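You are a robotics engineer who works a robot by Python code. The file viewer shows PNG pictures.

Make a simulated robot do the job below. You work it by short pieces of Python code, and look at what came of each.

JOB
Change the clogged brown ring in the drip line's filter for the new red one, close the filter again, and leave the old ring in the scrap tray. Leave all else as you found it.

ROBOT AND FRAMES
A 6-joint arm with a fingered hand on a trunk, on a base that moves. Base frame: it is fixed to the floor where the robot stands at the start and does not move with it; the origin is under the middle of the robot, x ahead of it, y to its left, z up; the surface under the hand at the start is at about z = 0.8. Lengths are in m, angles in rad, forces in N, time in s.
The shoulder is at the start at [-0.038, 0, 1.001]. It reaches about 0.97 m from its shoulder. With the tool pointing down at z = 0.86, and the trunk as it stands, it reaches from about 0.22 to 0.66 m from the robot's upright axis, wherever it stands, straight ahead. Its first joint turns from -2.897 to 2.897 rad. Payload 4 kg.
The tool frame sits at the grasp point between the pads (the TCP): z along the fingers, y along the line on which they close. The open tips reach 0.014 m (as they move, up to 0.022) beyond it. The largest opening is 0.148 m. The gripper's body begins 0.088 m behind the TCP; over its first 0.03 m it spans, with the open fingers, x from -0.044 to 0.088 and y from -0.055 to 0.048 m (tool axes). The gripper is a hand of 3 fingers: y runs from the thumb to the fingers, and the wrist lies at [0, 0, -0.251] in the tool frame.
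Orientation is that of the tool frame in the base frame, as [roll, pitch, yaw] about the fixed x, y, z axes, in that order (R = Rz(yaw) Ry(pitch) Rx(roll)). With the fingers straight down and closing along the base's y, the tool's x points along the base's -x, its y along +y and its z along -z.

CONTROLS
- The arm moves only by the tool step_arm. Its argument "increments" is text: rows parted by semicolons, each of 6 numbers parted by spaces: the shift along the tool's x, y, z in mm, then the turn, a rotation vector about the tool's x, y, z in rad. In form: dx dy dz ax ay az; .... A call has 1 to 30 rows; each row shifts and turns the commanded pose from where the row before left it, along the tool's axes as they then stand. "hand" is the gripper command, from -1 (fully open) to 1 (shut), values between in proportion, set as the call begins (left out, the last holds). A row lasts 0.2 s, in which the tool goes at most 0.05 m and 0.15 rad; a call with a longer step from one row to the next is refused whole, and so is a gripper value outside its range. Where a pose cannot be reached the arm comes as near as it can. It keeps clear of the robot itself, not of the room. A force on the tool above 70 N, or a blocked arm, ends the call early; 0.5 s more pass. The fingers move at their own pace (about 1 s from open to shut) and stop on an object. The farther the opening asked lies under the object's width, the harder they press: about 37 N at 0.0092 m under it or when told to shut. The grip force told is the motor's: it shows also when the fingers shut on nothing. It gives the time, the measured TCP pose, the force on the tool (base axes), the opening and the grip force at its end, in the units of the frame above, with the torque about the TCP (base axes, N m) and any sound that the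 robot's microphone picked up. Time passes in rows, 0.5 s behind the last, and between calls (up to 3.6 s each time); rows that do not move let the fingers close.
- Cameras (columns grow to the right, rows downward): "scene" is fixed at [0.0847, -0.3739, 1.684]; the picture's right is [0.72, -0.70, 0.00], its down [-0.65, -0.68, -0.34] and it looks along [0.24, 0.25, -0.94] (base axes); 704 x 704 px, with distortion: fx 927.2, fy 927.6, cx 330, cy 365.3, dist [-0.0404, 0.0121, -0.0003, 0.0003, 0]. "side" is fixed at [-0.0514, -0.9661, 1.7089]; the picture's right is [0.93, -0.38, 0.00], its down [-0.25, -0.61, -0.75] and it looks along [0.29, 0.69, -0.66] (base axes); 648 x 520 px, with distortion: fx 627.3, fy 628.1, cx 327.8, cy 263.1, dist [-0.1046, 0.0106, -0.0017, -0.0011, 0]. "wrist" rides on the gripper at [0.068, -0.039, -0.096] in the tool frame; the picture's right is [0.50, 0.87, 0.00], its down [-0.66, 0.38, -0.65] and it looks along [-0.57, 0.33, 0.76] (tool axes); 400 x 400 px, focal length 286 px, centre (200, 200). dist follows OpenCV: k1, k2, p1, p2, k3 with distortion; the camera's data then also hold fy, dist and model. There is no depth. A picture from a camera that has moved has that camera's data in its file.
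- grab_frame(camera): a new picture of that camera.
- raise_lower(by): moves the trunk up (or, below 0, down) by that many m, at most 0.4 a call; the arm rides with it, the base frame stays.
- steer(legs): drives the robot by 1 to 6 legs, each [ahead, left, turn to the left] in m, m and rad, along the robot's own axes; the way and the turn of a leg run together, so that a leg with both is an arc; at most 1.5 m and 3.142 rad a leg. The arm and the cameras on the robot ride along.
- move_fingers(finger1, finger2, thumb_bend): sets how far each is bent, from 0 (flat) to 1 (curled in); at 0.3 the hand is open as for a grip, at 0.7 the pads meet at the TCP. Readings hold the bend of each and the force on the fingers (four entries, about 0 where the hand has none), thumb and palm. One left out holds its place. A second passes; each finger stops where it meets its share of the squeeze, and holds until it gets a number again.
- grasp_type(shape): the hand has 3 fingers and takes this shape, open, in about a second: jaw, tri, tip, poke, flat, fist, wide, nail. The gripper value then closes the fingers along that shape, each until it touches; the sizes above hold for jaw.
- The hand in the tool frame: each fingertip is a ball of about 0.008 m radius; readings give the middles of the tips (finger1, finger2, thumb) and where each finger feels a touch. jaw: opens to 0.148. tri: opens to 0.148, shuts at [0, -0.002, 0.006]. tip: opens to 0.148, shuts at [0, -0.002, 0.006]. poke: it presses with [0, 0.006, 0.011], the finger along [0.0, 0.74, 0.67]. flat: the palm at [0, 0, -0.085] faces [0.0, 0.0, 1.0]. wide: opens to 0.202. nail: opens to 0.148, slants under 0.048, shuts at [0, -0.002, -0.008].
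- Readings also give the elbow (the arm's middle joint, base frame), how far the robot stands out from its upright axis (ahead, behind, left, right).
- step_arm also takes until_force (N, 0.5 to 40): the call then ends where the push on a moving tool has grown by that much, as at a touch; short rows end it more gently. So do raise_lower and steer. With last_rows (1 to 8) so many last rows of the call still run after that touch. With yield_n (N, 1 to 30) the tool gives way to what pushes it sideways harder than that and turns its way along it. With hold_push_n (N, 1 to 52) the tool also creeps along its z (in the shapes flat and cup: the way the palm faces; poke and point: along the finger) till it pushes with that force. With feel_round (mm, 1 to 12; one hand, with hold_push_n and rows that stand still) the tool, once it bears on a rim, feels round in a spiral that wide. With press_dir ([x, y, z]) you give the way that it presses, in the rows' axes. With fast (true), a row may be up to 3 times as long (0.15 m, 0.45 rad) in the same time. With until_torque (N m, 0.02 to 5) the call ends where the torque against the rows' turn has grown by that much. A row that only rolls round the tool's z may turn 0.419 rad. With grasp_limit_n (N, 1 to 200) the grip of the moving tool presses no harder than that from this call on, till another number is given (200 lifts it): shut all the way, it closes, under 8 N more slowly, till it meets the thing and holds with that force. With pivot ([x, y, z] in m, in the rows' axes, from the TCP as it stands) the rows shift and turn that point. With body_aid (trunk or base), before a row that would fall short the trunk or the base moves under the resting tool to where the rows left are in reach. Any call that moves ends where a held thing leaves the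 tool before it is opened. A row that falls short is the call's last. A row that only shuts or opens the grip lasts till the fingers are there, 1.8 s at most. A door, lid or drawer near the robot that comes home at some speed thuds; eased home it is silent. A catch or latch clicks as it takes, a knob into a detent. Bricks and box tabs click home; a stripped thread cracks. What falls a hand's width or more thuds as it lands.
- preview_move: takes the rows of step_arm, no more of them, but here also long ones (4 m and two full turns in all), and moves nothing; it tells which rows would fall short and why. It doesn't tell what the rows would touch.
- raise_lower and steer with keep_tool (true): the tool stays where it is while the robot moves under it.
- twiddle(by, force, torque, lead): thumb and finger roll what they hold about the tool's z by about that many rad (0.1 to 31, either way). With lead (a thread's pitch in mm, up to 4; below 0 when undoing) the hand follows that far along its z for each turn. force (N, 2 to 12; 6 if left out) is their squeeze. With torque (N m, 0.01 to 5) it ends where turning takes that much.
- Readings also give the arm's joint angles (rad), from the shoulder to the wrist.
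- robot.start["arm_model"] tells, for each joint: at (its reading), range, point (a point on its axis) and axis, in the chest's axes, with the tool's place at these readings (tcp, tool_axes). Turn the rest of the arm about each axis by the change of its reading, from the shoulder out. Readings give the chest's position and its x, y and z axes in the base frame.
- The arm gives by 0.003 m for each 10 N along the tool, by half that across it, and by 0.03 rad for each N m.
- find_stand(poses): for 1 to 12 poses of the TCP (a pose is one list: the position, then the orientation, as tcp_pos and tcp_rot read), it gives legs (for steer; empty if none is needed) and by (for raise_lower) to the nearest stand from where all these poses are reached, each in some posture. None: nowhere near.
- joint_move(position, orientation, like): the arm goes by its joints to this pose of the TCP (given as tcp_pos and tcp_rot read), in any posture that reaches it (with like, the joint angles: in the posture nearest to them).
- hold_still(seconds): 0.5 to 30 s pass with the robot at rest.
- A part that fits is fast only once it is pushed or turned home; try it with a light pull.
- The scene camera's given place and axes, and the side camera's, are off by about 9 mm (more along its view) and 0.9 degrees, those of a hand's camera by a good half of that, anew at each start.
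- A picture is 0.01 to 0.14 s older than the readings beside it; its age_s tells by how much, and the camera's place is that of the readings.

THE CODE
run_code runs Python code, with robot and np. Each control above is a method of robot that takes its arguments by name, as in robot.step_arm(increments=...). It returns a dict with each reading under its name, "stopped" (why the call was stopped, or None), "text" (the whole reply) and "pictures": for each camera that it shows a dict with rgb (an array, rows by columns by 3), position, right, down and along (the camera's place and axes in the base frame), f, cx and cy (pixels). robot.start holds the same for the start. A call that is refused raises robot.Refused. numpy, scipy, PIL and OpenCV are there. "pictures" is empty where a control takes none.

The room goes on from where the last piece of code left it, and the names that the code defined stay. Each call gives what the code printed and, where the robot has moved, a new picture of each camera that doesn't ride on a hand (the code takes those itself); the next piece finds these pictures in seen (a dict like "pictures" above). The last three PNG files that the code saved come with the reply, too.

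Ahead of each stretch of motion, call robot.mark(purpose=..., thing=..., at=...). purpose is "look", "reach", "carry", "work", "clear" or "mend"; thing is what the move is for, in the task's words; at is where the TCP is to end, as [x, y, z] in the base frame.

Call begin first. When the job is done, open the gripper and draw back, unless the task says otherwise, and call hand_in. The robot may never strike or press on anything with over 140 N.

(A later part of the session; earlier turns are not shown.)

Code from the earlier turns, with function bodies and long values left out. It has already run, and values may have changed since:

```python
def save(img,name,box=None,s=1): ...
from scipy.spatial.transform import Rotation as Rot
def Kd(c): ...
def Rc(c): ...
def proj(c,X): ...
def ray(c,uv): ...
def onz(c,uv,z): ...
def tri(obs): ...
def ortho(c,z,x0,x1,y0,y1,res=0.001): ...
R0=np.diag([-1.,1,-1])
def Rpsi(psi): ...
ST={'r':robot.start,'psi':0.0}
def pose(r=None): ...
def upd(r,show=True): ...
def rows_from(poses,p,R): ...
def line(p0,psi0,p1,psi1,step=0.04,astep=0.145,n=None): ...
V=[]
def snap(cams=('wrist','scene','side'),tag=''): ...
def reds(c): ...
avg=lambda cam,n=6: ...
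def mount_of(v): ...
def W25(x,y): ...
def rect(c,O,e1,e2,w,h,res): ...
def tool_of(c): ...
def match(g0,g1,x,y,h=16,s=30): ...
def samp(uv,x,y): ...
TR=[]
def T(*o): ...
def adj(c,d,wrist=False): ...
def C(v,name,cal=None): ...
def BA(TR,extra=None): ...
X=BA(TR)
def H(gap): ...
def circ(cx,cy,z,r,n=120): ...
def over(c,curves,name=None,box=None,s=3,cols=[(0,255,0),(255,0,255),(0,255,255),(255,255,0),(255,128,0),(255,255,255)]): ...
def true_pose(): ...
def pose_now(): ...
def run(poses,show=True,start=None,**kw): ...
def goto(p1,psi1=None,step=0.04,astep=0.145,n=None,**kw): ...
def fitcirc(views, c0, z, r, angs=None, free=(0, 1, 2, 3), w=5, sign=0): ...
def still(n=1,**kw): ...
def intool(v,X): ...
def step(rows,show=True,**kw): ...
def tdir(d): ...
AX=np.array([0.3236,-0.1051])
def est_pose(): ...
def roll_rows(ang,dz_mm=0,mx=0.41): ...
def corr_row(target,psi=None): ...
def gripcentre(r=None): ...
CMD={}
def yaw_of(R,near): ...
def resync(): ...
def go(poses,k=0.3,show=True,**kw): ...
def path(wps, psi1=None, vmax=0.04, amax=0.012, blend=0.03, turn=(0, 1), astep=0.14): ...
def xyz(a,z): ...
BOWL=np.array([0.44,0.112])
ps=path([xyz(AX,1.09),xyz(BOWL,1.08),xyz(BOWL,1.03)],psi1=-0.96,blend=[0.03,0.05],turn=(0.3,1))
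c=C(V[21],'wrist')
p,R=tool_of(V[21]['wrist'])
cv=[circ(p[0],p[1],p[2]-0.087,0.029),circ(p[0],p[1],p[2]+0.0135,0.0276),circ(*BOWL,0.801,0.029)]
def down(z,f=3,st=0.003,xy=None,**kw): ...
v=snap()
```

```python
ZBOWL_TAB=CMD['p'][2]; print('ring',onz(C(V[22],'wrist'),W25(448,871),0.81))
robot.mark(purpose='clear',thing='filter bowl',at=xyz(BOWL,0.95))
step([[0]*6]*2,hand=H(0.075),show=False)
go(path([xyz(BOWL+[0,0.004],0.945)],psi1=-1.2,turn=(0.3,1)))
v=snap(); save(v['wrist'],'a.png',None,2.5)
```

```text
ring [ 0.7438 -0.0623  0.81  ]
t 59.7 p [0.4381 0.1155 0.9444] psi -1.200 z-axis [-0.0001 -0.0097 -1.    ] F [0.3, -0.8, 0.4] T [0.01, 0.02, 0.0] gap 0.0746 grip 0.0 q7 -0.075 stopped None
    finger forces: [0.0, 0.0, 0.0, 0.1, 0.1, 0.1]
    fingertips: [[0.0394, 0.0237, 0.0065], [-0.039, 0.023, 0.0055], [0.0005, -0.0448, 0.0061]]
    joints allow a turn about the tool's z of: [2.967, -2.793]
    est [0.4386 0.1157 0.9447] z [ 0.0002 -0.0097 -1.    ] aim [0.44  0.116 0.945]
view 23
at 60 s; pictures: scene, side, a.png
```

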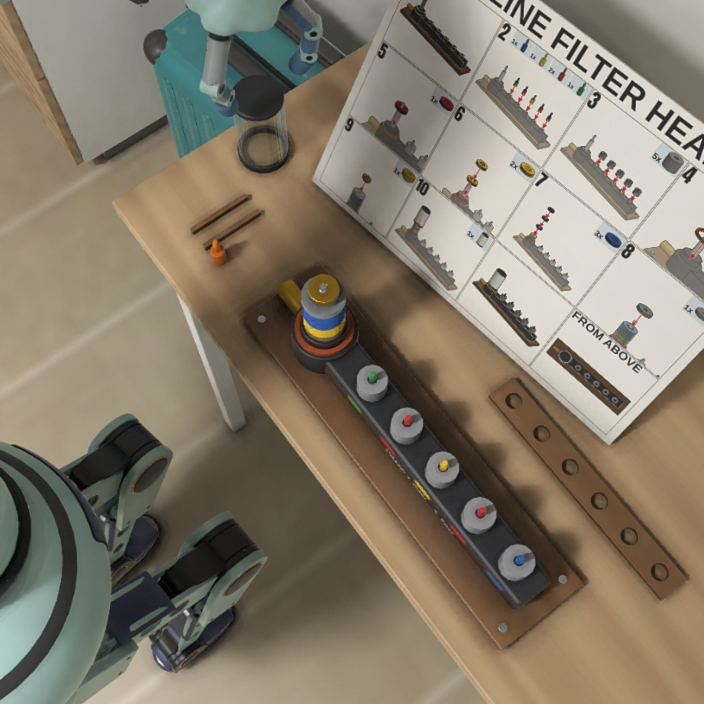

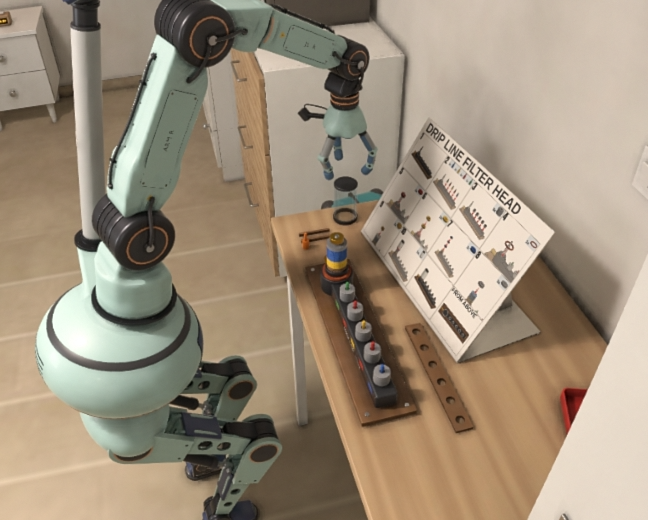

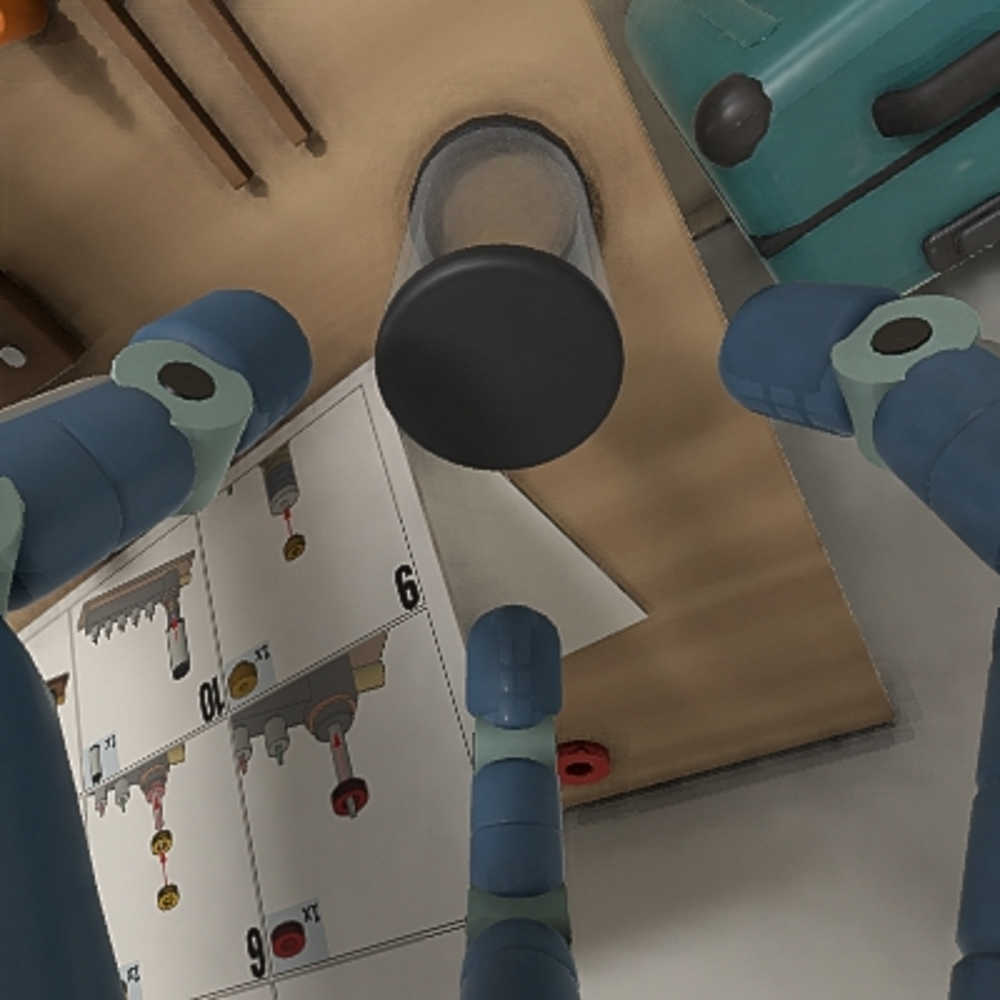

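```python
c=C(V[23],'wrist'); c2=C(V[22],'wrist')
print('ring',onz(c,W25(581,767),0.81),tri([(c,W25(581,767)),(c2,W25(448,871))]))
print('rear corner',onz(c,W25(893,720),0.801),onz(c2,W25(780,853),0.801),'rear edge',onz(c,W25(567,805),0.801),onz(c2,W25(392,905),0.801))
print('foot corner',onz(c,W25(650,616),0.803),'support',onz(c2,W25(390,765),0.803))
Sd=C(V[1],'side'); Sc=C(V[21],'scene')
Xb=np.array([x for x,t in zip(X,TR) if t['board']]); m=Xb.mean(0); u,s,vt=np.linalg.svd(Xb-m); nb=vt[2]; print('plane',m,nb,s)
def onplane(c,uv,m=m,n=nb):
    v=ray(c,uv); o=np.array(c['position']); return o+v*((m-o)@n)/(v@n)
print('board top corners',onplane(Sd,(428.5,117.5)),onplane(Sd,(554,232)),'bottom',onplane(Sd,(361.5,232)),onplane(Sd,(458,361)))
print('side rear edge',onz(Sd,(460+400/5,220+180/5),0.801),onz(Sd,(460+735/5,220+620/5),0.801),'foot',onz(Sd,(460+403/5,220+558/5),0.803),'post',onz(Sd,(460+260/5,220+428/5),0.803))
c1=C(V[1],'wrist')
tr=[(160+713/7,240+405/7),(160+462/7,240+552/7),(160+692/7,240+668/7)]
print('tray',tri([(c1,tr[0]),(Sd,(460+522/5,220+848/5))]))
for z in(0.825,0.83): print([onz(c1,t,z) for t in tr])
print('front edge',onz(Sd,(370,519),0.801),onz(Sd,(272,217.5),0.801),'right corner',onz(c1,W25(141,740),0.801),onz(c1,W25(668,851),0.801))
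def rpy(psi): return list(Rot.from_matrix(Rpsi(psi)).as_euler('xyz'))
print(robot.find_stand(poses=[[0.745,-0.062,0.812]+rpy(-1.7)])['text'])
print(robot.find_stand(poses=[[0.62,-0.58,0.83]+rpy(-1.7)])['text'])
print(robot.find_stand(poses=[[0.745,-0.062,0.812]+rpy(-1.7),[0.745,-0.062,1.13]+rpy(-1.7),[0.62,-0.58,0.83]+rpy(-1.7),xyz(AX,0.87)+rpy(-1.7)])['text'])
```

```text
ring [ 0.741  -0.0609  0.81  ] (array([ 0.7337, -0.0566,  0.8146]), [array([-0.1,  0. ]), array([ 0.1, -0. ])])
rear corner [0.8256 0.1102 0.801 ] [0.8259 0.1128 0.801 ] rear edge [ 0.7932 -0.1073  0.801 ] [ 0.7941 -0.1296  0.801 ]
foot corner [0.6472 0.0458 0.803 ] support [ 0.6388 -0.0397  0.803 ]
plane [ 0.5069 -0.1841  0.9138] [-0.886  -0.017   0.4633] [1.323  1.01   0.1051]
board top corners [0.5884 0.0311 1.0777] [ 0.5945 -0.378   1.0744] bottom [0.4482 0.0386 0.8098] [ 0.4549 -0.3745  0.8075]
side rear edge [ 0.7884 -0.1827  0.801 ] [ 0.7513 -0.4507  0.801 ] foot [ 0.6475 -0.3723  0.803 ] post [ 0.6365 -0.2897  0.803 ]
tray (array([ 0.5857, -0.5166,  0.8208]), [array([1. , 0.8]), array([-1.1,  1. ])])
[array([ 0.5785, -0.508 ,  0.825 ]), array([ 0.5395, -0.6124,  0.825 ]), array([ 0.646 , -0.6678,  0.825 ])]
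[array([ 0.5739, -0.5004,  0.83  ]), array([ 0.5357, -0.6031,  0.83  ]), array([ 0.6404, -0.6576,  0.83  ])]
front edge [ 0.1739 -0.5867  0.801 ] [0.2793 0.1802 0.801 ] right corner [ 0.1688 -0.6666  0.801 ] [ 0.7073 -0.7378  0.801 ]
legs: [[0.225, -0.15, 0.0]]
by: -0.1
legs: [[0.225, -0.225, 0.0]]
by: -0.1
legs: [[0.375, -0.3, 0.0], [0.0, 0.0, 1.047]]
by: -0.1
at 60 s; pictures: scene, side
```

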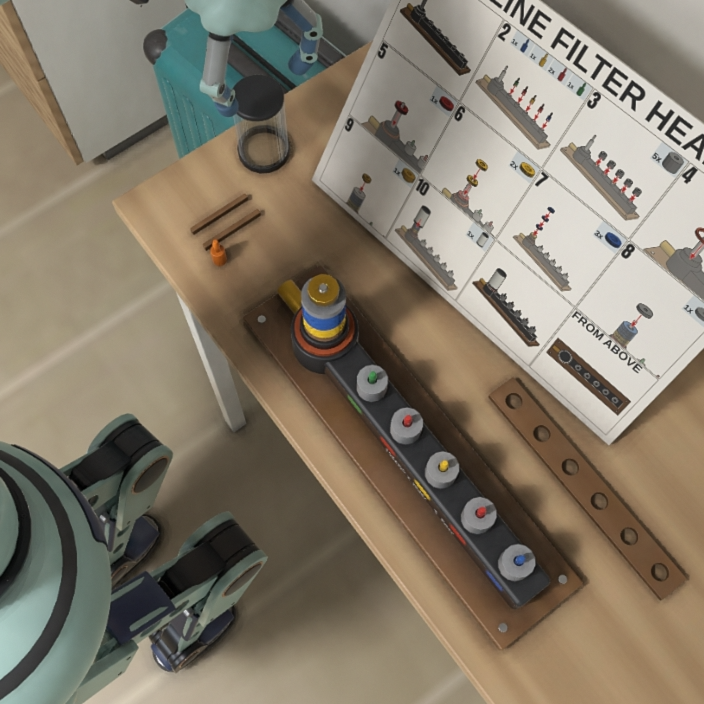

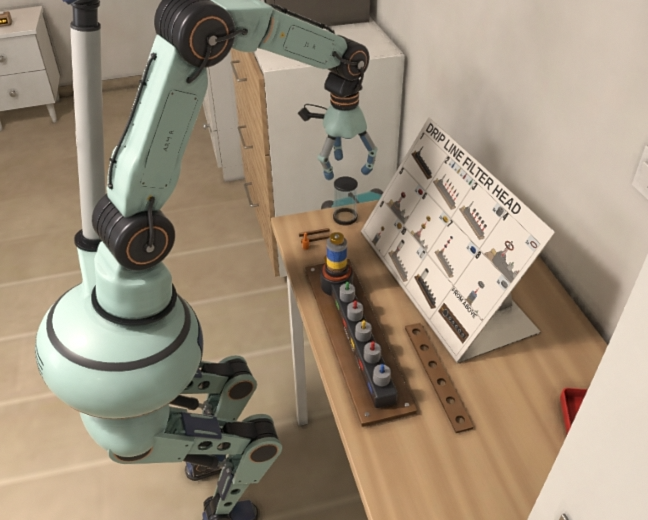

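```python
sd_=dict(V[23]['side']); sd_['rgb']=avg('side',10); sc_=dict(V[23]['scene']); sc_['rgb']=avg('scene',10)
VA={'side':sd_,'scene':sc_}
# tie the fixed cameras to the measured bowl axis
print('cap centre seen',proj(C(VA,'scene'),[xyz(AX,0.958)]),fitcirc([C(V[1],'scene')],AX,0.957,0.0276,free=(0,1,3),angs=np.linspace(-1.6,1.6,30),w=4))
print(fitcirc([C(V[1],'side')],AX,0.957,0.0276,free=(0,1,3),angs=np.linspace(-1.6,1.6,30),w=3))
print('tip',tri([(C(VA,'scene'),(200+493/4-.5,120+668/4-.5)),(C(VA,'side'),(260+382/5-.5,130+531/5-.5))]))
def ruler(c,r,zs):
    a=np.arctan2(c['position'][1]-AX[1],c['position'][0]-AX[0])
    return [np.array([[AX[0]+r*np.cos(a+t),AX[1]+r*np.sin(a+t),z] for t in np.linspace(0.5,1.2,8)]) for z in zs]
c=C(VA,'side'); over(c,ruler(c,0.0195,np.arange(0.85,0.951,0.01)),'a.png',box=(315,222,360,300),s=14)
c=C(VA,'scene'); over(c,ruler(c,0.0195,np.arange(0.85,0.951,0.01)),'b.png',box=(285,265,365,375),s=10)
```

```text
cap centre seen [[322.9703 281.3932]] (array([ 0.3238, -0.1045,  0.957 ,  0.0271]), np.float64(0.15), 30)
(array([ 0.3234, -0.1032,  0.957 ,  0.0267]), np.float64(0.16), 30)
tip (array([ 0.3231, -0.1038,  0.9452]), [array([-1. ,  0.7]), array([ 0.5, -0.2])])
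at 60 s; pictures: a.png, b.png
```

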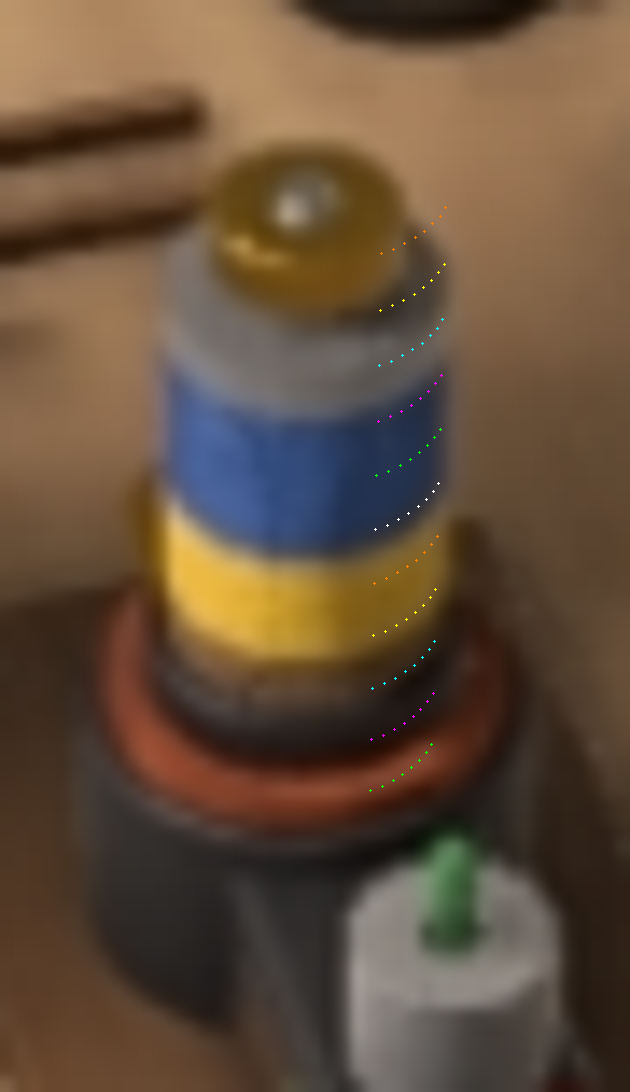

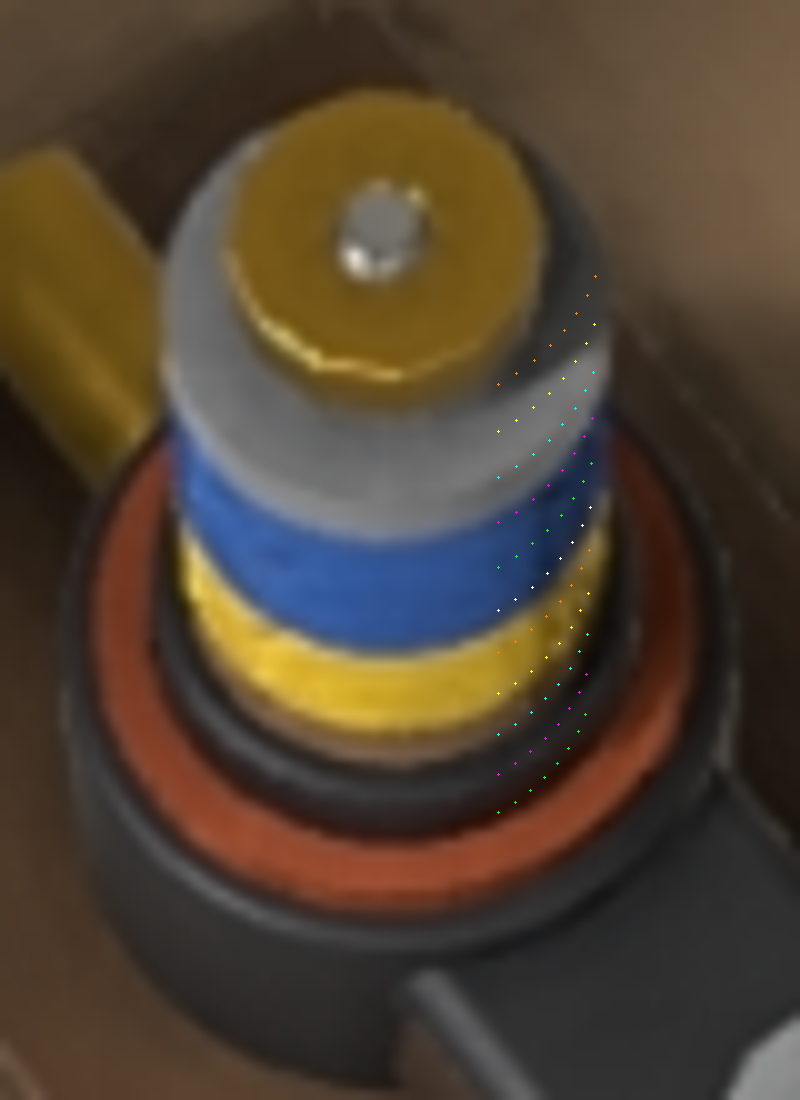

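```python
robot.mark(purpose='reach',thing='nut on the filter stack',at=xyz(AX,0.946))
ps=path([[0.41,0.06,1.005],xyz(AX,1.005),xyz(AX,0.972)],psi1=-4.67,blend=[0.04,0.03])
print(len(ps)); go(ps,hand=H(0.046))
v=snap(); save(v['wrist'],'a.png',None,2.5); save(v['side'],'b.png',(300,195,380,300),10)
```

```text
25
t 65.2 p [ 0.3232 -0.1044  0.972 ] psi -4.670 z-axis [ 0.0026  0.0001 -1.    ] F [0.4, 0.0, 0.5] T [0.0, 0.0, 0.03] gap 0.0467 grip 0.1 q7 2.742 stopped None
    finger forces: [0.0, 0.0, 0.0, 0.1, 0.0, 0.1]
    fingertips: [[0.0265, 0.0154, 0.0059], [-0.0273, 0.0151, 0.0058], [-0.0005, -0.0304, 0.0063]]
    joints allow a turn about the tool's z of: [0.175, -5.76]
    est [ 0.3231 -0.1047  0.9729] z [ 0.0022 -0.0001 -1.    ] aim [ 0.3236 -0.1051  0.972 ]
view 24
at 65 s; pictures: scene, side, a.png, b.png
```

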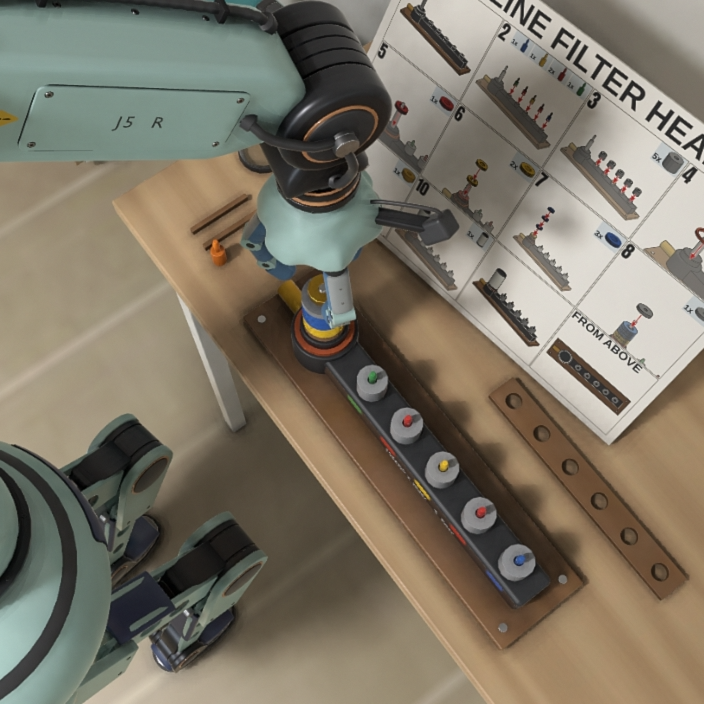

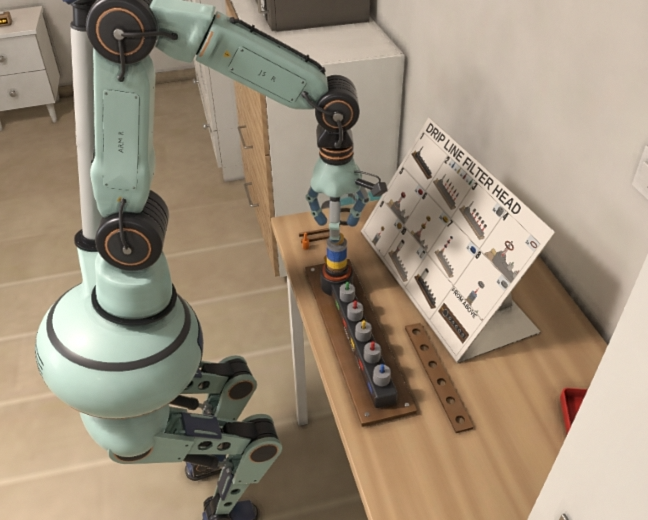

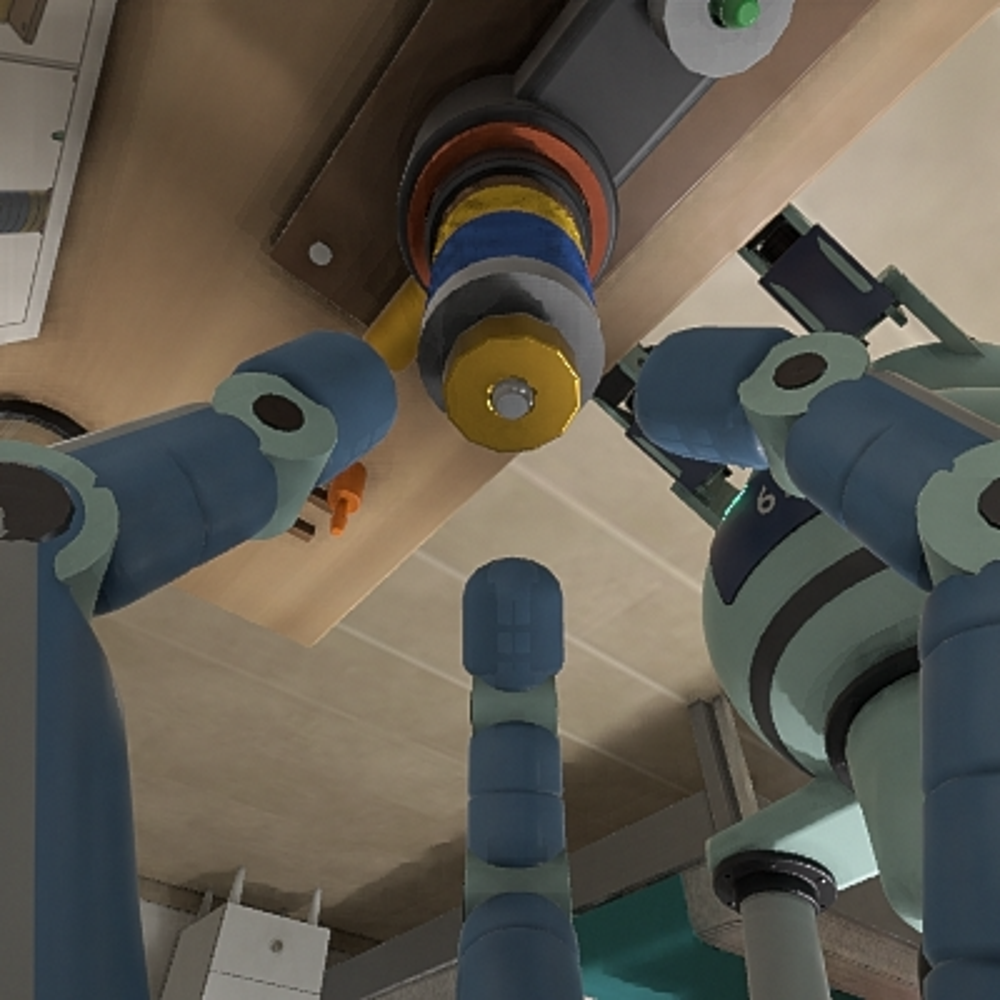

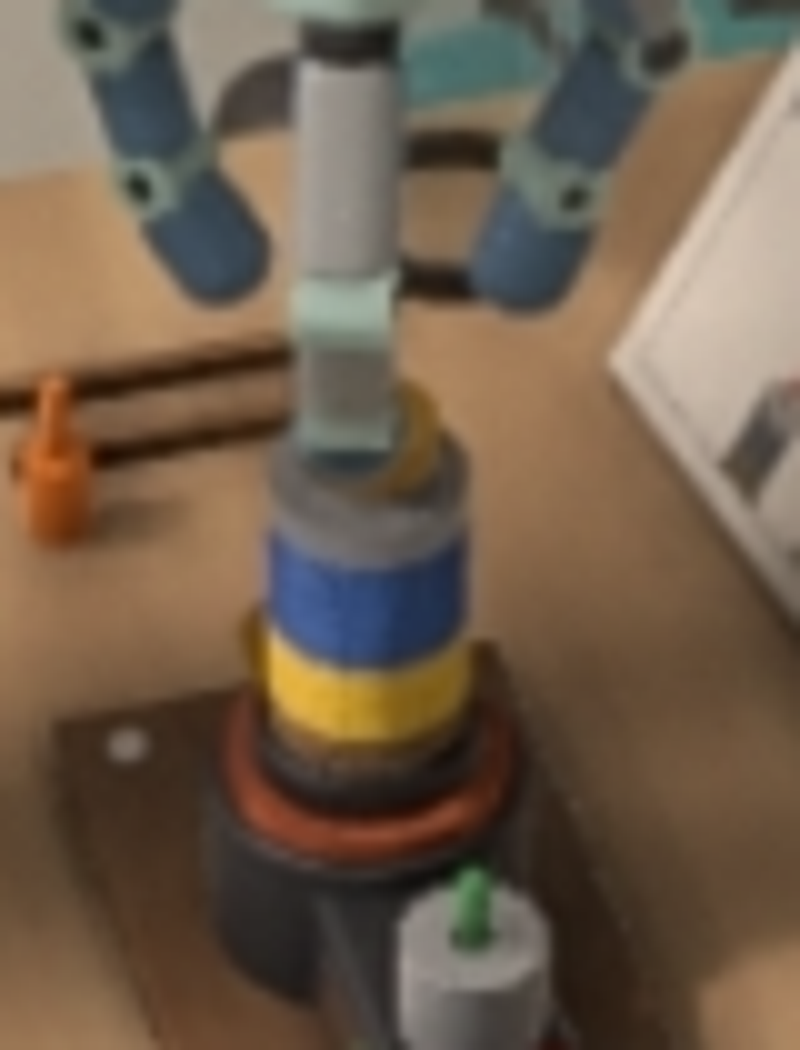

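```python
c=C(V[24],'wrist')
print('nut top',fitcirc([c],AX,0.941,0.0138,free=(2,3),angs=np.linspace(-1.7,1.7,40),w=3))
print('nut top',fitcirc([c],AX,0.941,0.0138,free=(0,1,3),angs=np.linspace(-1.7,1.7,40),w=3))
near=np.pi+np.linspace(-1.0,1.0,30)
for nm,z,r in [('nut bottom',0.931,0.0138),('washer bottom',0.9235,0.019),('blue bottom',0.8965,0.019),('yellow bottom',0.8785,0.019)]:
    print(nm,fitcirc([c],AX,z,r,free=(2,),angs=near,w=2.5))
cv=[circ(*AX,0.941,0.0138,60),circ(*AX,0.931,0.0138,60),circ(*AX,0.931,0.019,60),circ(*AX,0.9235,0.019,60),circ(*AX,0.8965,0.019,60),circ(*AX,0.946,0.003,20)]
over(c,cv,'a.png',box=(150,40,260,190),s=8)
```

```text
nut top (array([ 0.3236, -0.1051,  0.9464,  0.0135]), np.float64(0.29), 28)
nut top (array([ 0.3216, -0.1025,  0.941 ,  0.0144]), np.float64(0.19), 30)
nut bottom (array([ 0.3236, -0.1051,  0.9291,  0.0138]), np.float64(0.44), 7)
washer bottom (array([ 0.3236, -0.1051,  0.9214,  0.019 ]), np.float64(0.37), 30)
blue bottom (array([ 0.3236, -0.1051,  0.8941,  0.019 ]), np.float64(0.21), 29)
yellow bottom (array([ 0.3236, -0.1051,  0.8752,  0.019 ]), np.float64(0.2), 28)
at 65 s; pictures: a.png
```

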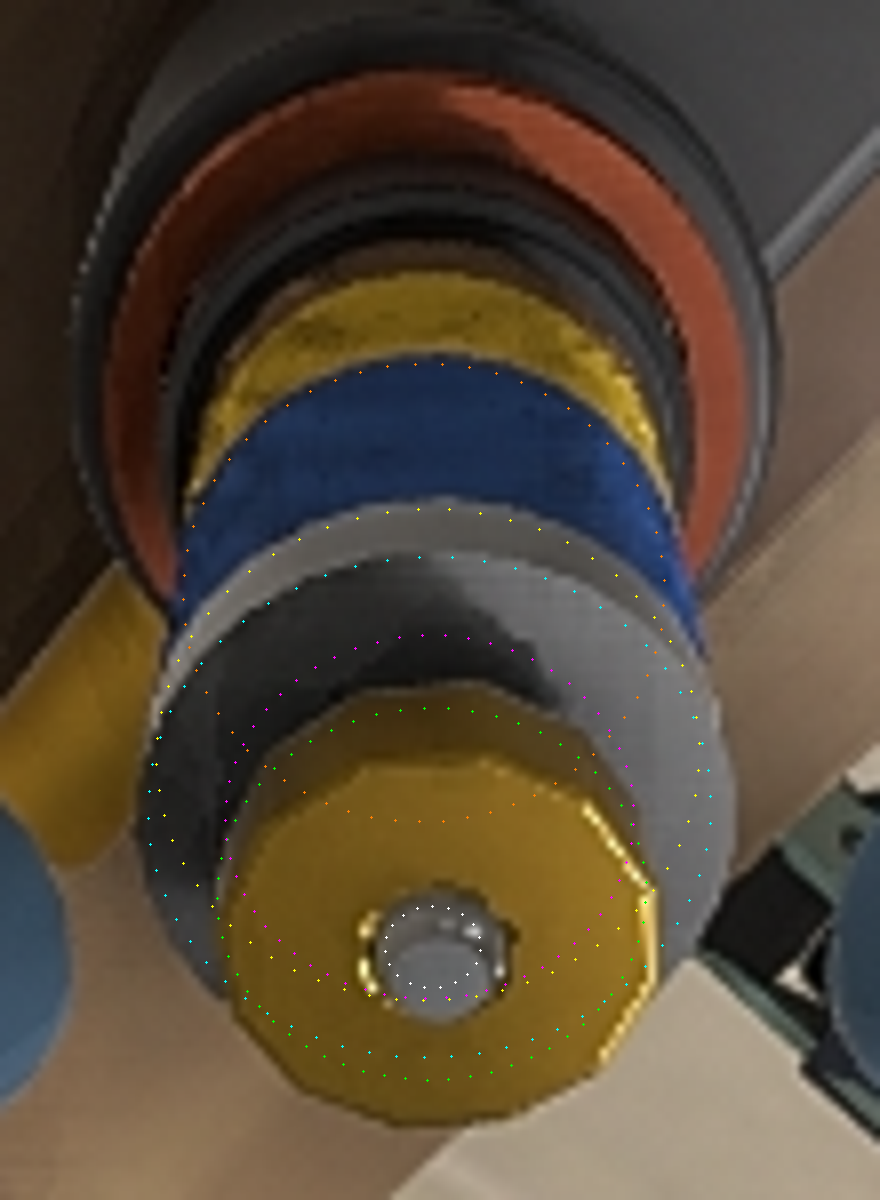

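```python
for nm,z,r in [('washer top',0.932,0.02),('washer bottom',0.9235,0.02),('blue bottom',0.8965,0.02),('yellow bottom',0.8785,0.02)]:
    print(nm,fitcirc([c],AX,z,r,free=(2,),angs=near,w=2.5))
go(path([xyz(AX,0.9485)]),hand=H(0.042))
robot.mark(purpose='work',thing='nut on the filter stack',at=xyz(AX,0.952))
still(1,hand=1,grasp_limit_n=15); print(gripcentre())
v=snap(('wrist',)); save(v['wrist'],'a.png',(100,80,310,290),4)
r=step([[0,0,-0.03,0,0,-0.12]]*6,until_torque=0.8)
v=snap(('wrist',)); save(v['wrist'],'b.png',(100,80,310,290),4)
```

```text
washer top (array([ 0.3236, -0.1051,  0.9326,  0.02  ]), np.float64(0.41), 28)
washer bottom (array([ 0.3236, -0.1051,  0.9243,  0.02  ]), np.float64(0.4), 30)
blue bottom (array([ 0.3236, -0.1051,  0.8972,  0.02  ]), np.float64(0.42), 29)
yellow bottom (array([ 0.3236, -0.1051,  0.8785,  0.02  ]), np.float64(0.27), 28)
t 66.0 p [ 0.3243 -0.1043  0.9476] psi -4.669 z-axis [ 0.0026  0.0001 -1.    ] F [0.3, -0.4, 0.0] T [0.03, 0.02, 0.01] gap 0.0415 grip 0.0 q7 2.737 stopped None
    finger forces: [0.1, 0.0, 0.1, 0.0, 0.0, 0.0]
    fingertips: [[0.0241, 0.0136, 0.0057], [-0.0234, 0.0141, 0.0051], [-0.0002, -0.0279, 0.0061]]
    joints allow a turn about the tool's z of: [0.175, -5.76]
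    est [ 0.3236 -0.1046  0.9477] z [ 0.0026  0.0001 -1.    ] aim [ 0.3236 -0.1051  0.9485]
t 67.3 p [ 0.3246 -0.1042  0.9477] psi -4.669 z-axis [ 0.0026 -0.0009 -1.    ] F [0.5, 0.2, 0.5] T [-0.01, 0.02, -0.01] gap 0.0221 grip 10.7 q7 2.737 stopped None
    mean force: [0.21, 0.07, 0.23]
    finger forces: [8.4, 7.3, 0.1, 0.1, 8.9, 0.1]
    fingertips: [[0.0155, 0.0095, 0.0064], [-0.0168, 0.0095, 0.0047], [0.0006, -0.0181, 0.0059]]
    touch: [[0.0127, 0.0059, 0.0058], [-0.0109, 0.0078, 0.0056], [0.0012, -0.013, 0.0054]]
    joints allow a turn about the tool's z of: [0.175, -5.76]
    true [ 0.3231 -0.1048  0.9479] z [ 0.0037 -0.0003 -1.    ]
(array([-0.0006,  0.0004]), np.float64(0.018523933333333336))
view 25
t 68.9 p [ 0.3242 -0.1056  0.9474] psi -3.948 z-axis [ 0.0009 -0.0033 -1.    ] F [-0.2, 1.5, 0.3] T [-0.01, 0.02, -0.02] gap 0.0228 grip 10.5 q7 2.019 stopped None
    finger forces: [10.5, 9.8, 0.1, 0.0, 10.7, 0.0]
    fingertips: [[0.0163, 0.0085, 0.0047], [-0.0168, 0.0095, 0.0047], [0.0006, -0.0181, 0.0059]]
    touch: [[0.0119, 0.0066, 0.0052], [-0.011, 0.0079, 0.0046], [0.0013, -0.013, 0.0058]]
    joints allow a turn about the tool's z of: [0.873, -4.887]
    cam-pose [ 0.3244 -0.1041  0.9474] z [-0.0003 -0.0031 -1.    ]
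view 26
at 69 s; pictures: scene, side, a.png, b.png
```

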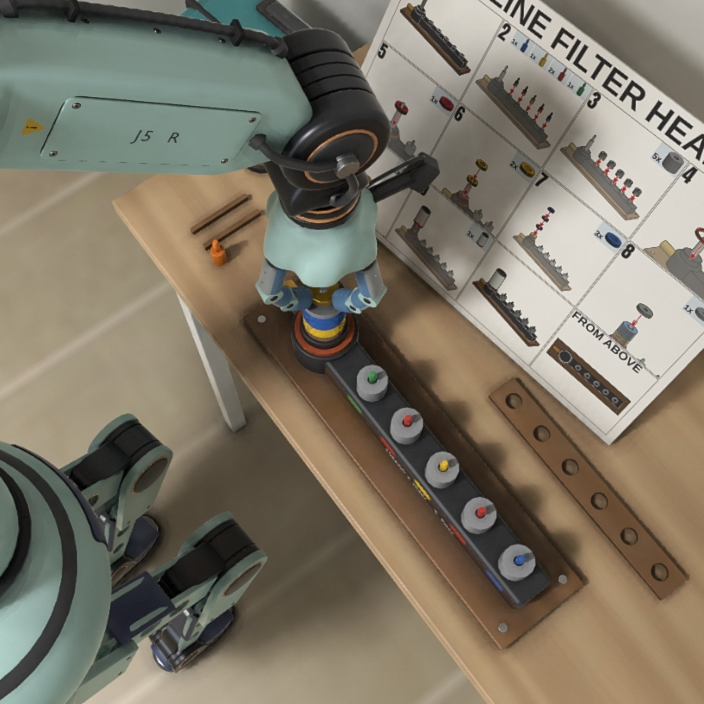

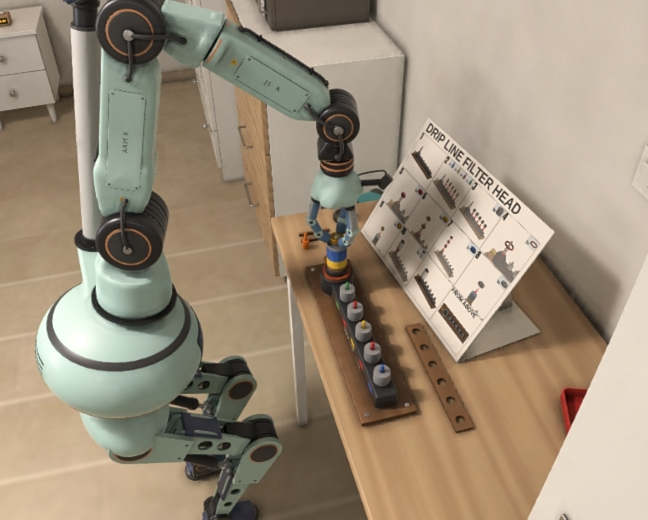

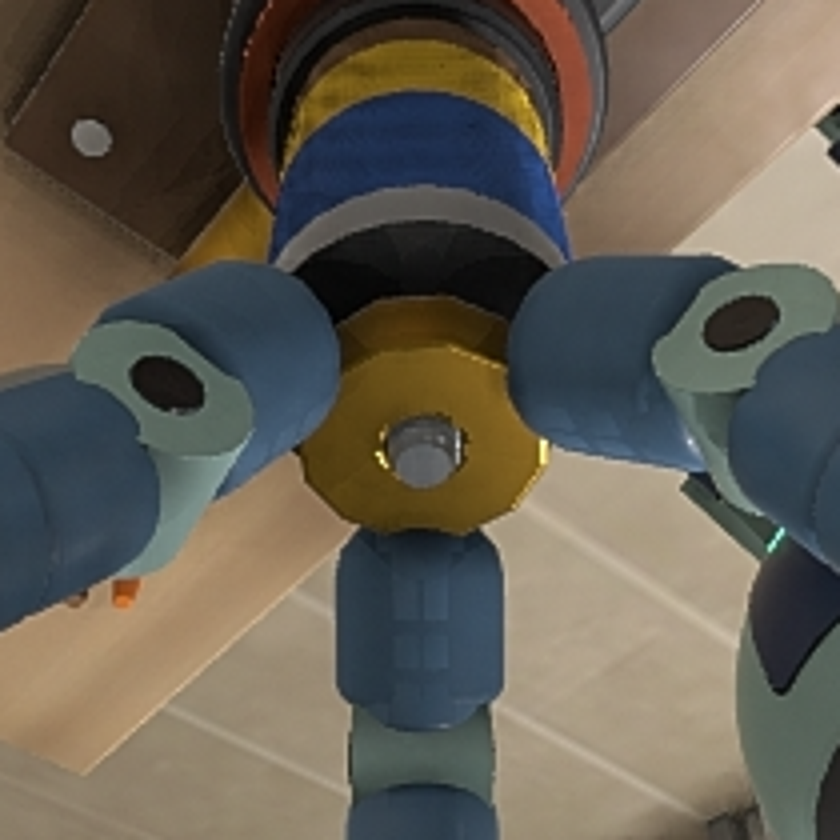

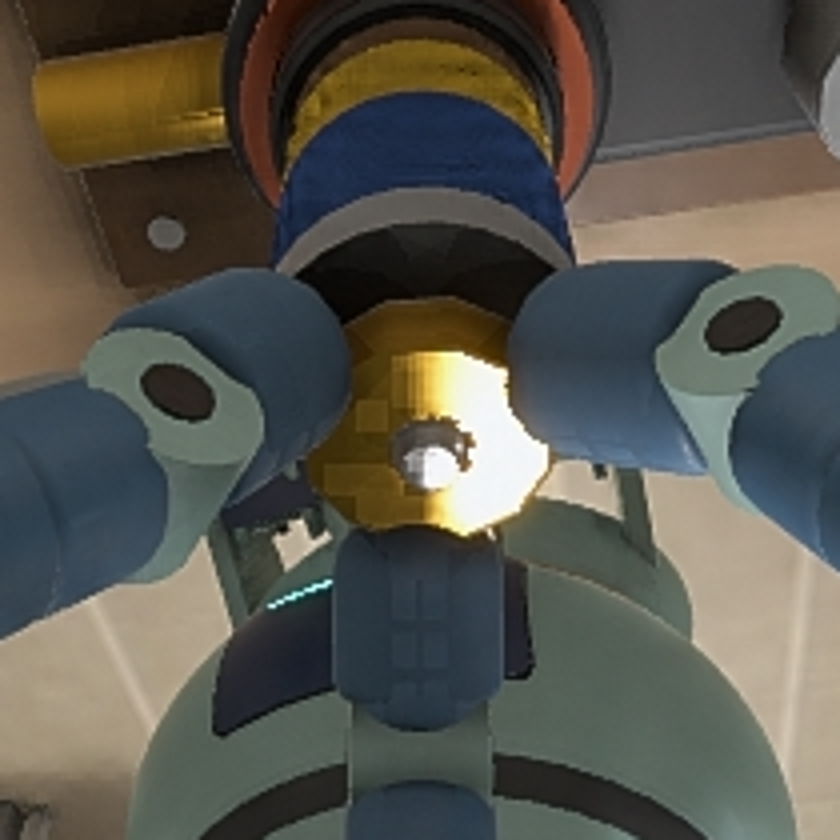

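```python
z0=est_pose()[0][2]
r=step(roll_rows(2.4,mx=0.35),hold_push_n=2,press_dir=[0,0,-1])
v=snap(('wrist',)); save(v['wrist'],'a.png',(100,80,310,290),4)
print(est_pose()[0][2]-z0)
```

```text
t 70.8 p [ 0.3232 -0.1056  0.9487] psi -1.548 z-axis [-0.0055 -0.0051 -1.    ] F [-1.2, -1.5, -2.1] T [-0.01, -0.02, -0.05] gap 0.0225 grip 14.8 q7 -0.374 stopped None
    finger forces: [12.9, 11.7, 0.1, 0.1, 13.5, 0.0]
    fingertips: [[0.0163, 0.0085, 0.0047], [-0.0158, 0.0084, 0.0048], [0.0006, -0.0181, 0.0059]]
    touch: [[0.0119, 0.0061, 0.0049], [-0.0105, 0.0079, 0.0055], [0.0008, -0.0135, 0.0058]]
    joints allow a turn about the tool's z of: [3.316, -2.618]
    cam-pose [ 0.3234 -0.1058  0.9498] z [-0.0053 -0.007  -1.    ]
view 27
0.0018524852783442514
at 71 s; pictures: scene, side, a.png
```

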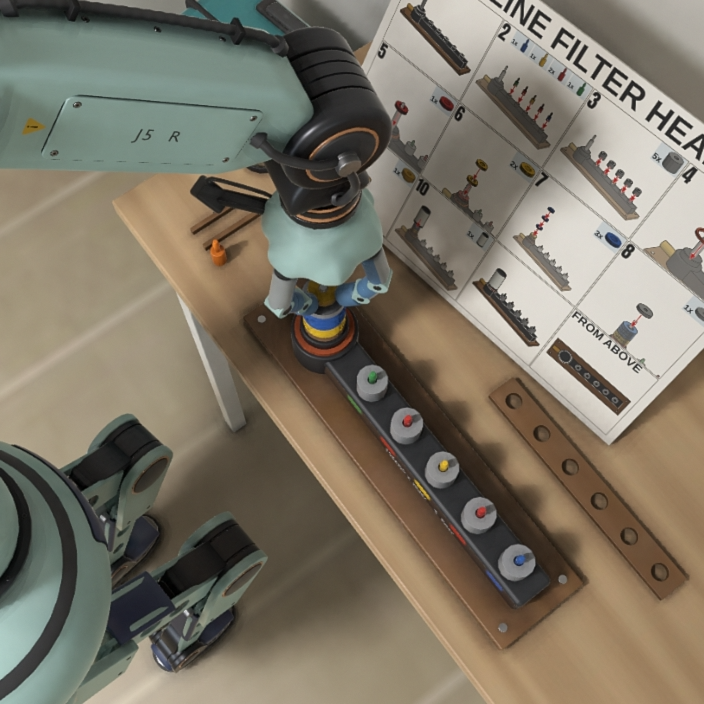

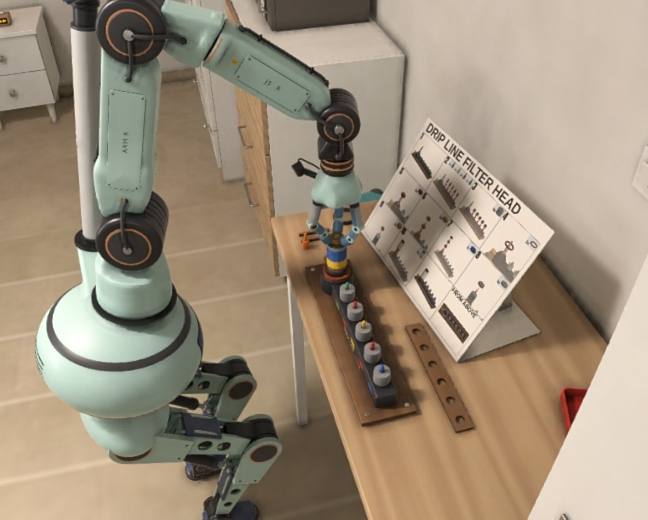

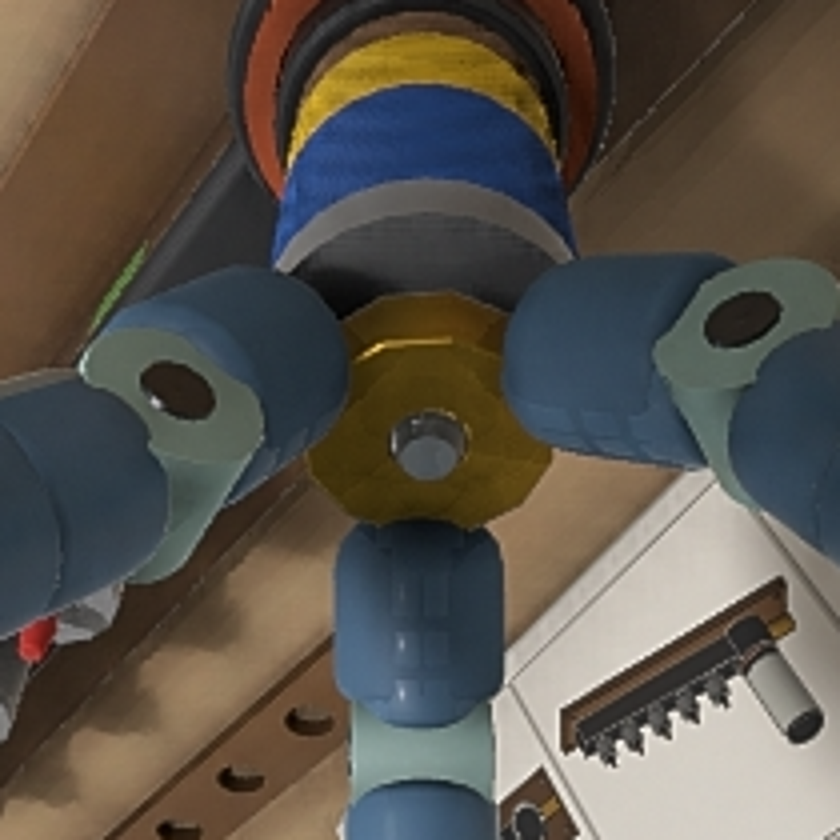

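```python
robot.mark(purpose='work',thing='nut on the filter stack',at=xyz(AX,0.950))
r=step([[0,0,0.6,0,0,0],[0]*6,[0]*6],hand=1,grasp_limit_n=37)
v=snap(('wrist',)); save(v['wrist'],'a.png',(150,130,260,240),7)
r=step([[0,0,0,0,0,-0.065]]*4,until_torque=1.2)
v=snap(('wrist',)); save(v['wrist'],'b.png',(150,130,260,240),7)
```

```text
t 71.6 p [ 0.323  -0.1063  0.9483] psi -1.550 z-axis [-0.0055 -0.0051 -1.    ] F [-2.7, -3.9, -0.2] T [-0.02, 0.01, -0.02] gap 0.023 grip 37.2 q7 -0.372 stopped None
    mean force: [-3.1, -3.62, -0.15]
    finger forces: [32.4, 29.5, 0.1, 0.0, 32.4, 0.0]
    fingertips: [[0.0163, 0.0085, 0.0047], [-0.0148, 0.0078, 0.0056], [-0.0003, -0.0171, 0.0052]]
    touch: [[0.0134, 0.0061, 0.0047], [-0.0111, 0.0064, 0.0052], [0.0002, -0.0126, 0.0052]]
    joints allow a turn about the tool's z of: [3.316, -2.618]
    cam-pose [ 0.3226 -0.1064  0.9494] z [-0.004  -0.0076 -1.    ]
view 28
t 72.9 p [ 0.325  -0.107   0.9527] psi -1.285 z-axis [-0.0005 -0.0074 -1.    ] F [-0.3, -5.3, 5.6] T [0.05, -0.04, -0.03] gap 0.0217 grip 37.9 q7 -0.635 stopped None
    finger forces: [51.3, 34.5, 0.0, 0.0, 45.1, 0.1]
    fingertips: [[0.0141, 0.0058, 0.0043], [-0.0113, 0.0065, 0.0035], [-0.0002, -0.0136, 0.0027]]
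    touch: [[0.0154, 0.0029, 0.0116], [-0.0097, 0.0081, 0.0105], [0.0034, -0.0139, 0.0124]]
    joints allow a turn about the tool's z of: [3.665, -2.269]
    cam-pose [ 0.3251 -0.1065  0.9527] z [ 0.0005 -0.0095 -1.    ]
view 29
at 73 s; pictures: scene, side, a.png, b.png
```

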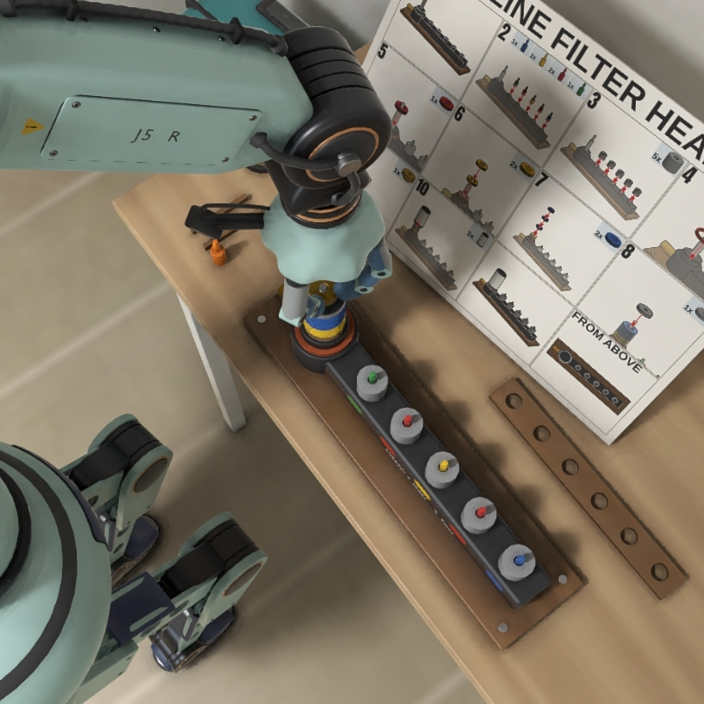

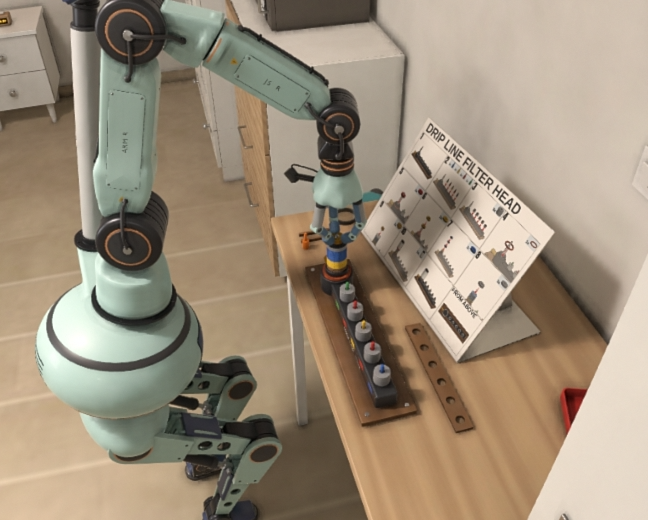

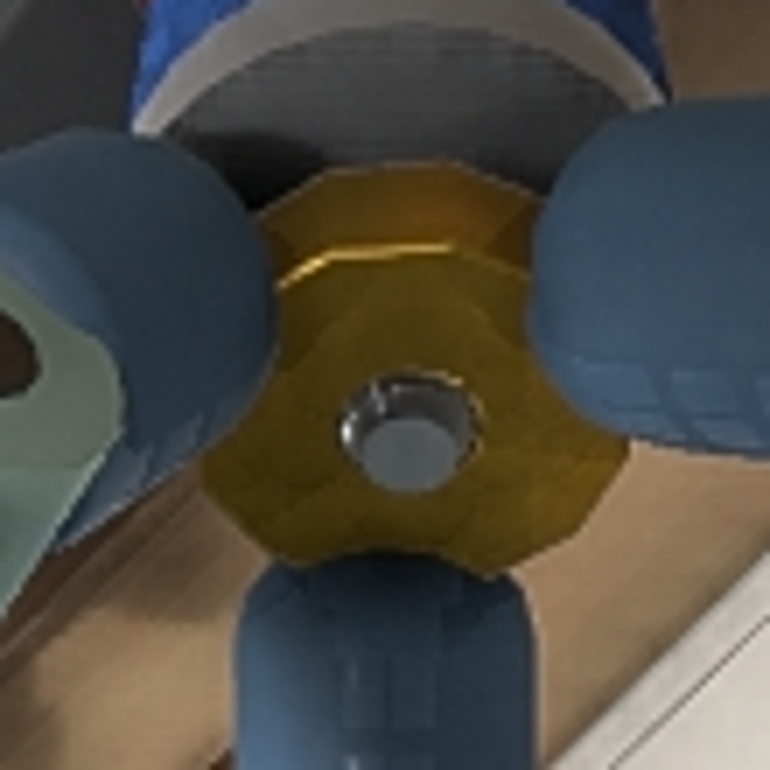

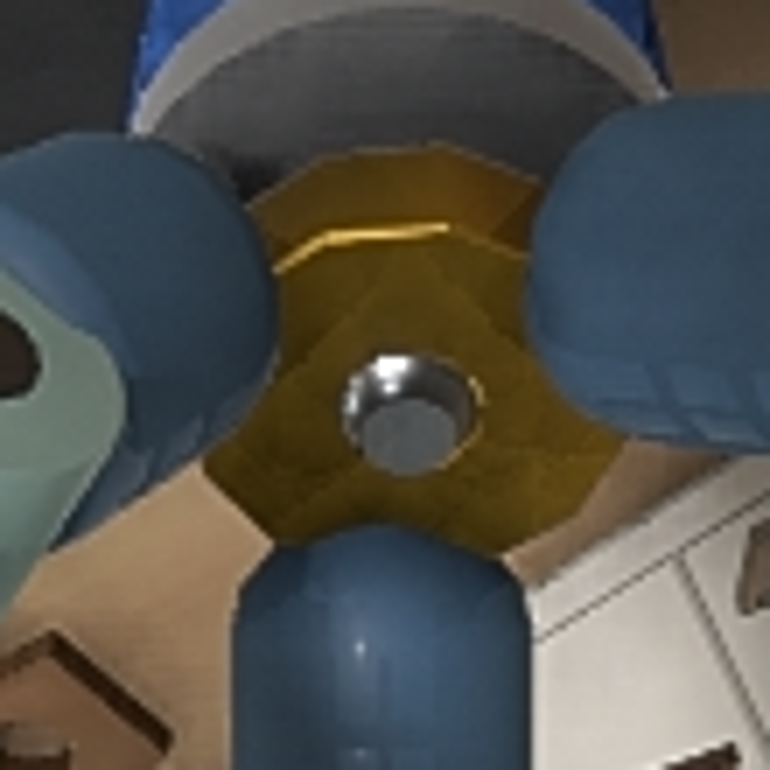

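```python
robot.mark(purpose='mend',thing='nut on the filter stack',at=xyz(AX,0.947))
step([[0]*6]*2,hand=H(0.042),grasp_limit_n=15)
resync()
r=step([corr_row(xyz(AX,0.947))]+roll_rows(-4.67-ST['psi']))
v=snap(('wrist',)); save(v['wrist'],'a.png',(140,110,270,240),7)
```

```text
t 75.0 p [ 0.325  -0.1071  0.9528] psi -1.285 z-axis [-0.0005 -0.0074 -1.    ] F [0.3, -0.6, -0.2] T [0.01, -0.03, 0.01] gap 0.0425 grip 0.1 q7 -0.639 stopped None
    mean force: [0.02, -0.16, -0.14]
    finger forces: [0.1, 0.1, 0.0, 0.1, 0.0, 0.0]
    fingertips: [[0.0256, 0.0152, 0.006], [-0.0251, 0.0132, 0.0056], [0.0012, -0.0289, 0.0055]]
    joints allow a turn about the tool's z of: [3.665, -2.269]
    cam-pose [ 0.3251 -0.1067  0.9528] z [ 0.0002 -0.0087 -1.    ]
t 77.4 p [ 0.3215 -0.1035  0.9432] psi -4.676 z-axis [ 0.0014  0.0041 -1.    ] F [-0.4, -0.2, 0.5] T [0.0, -0.03, 0.02] gap 0.0425 grip 0.0 q7 2.738 stopped None
    finger forces: [0.0, 0.0, 0.1, 0.0, 0.0, 0.0]
    fingertips: [[0.0256, 0.0152, 0.006], [-0.025, 0.0149, 0.0059], [0.0012, -0.0289, 0.0055]]
    joints allow a turn about the tool's z of: [0.175, -5.76]
    cam-pose [ 0.3222 -0.1046  0.9439] z [ 0.0023  0.0058 -1.    ]
view 30
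at 77 s; pictures: scene, side, a.png
```

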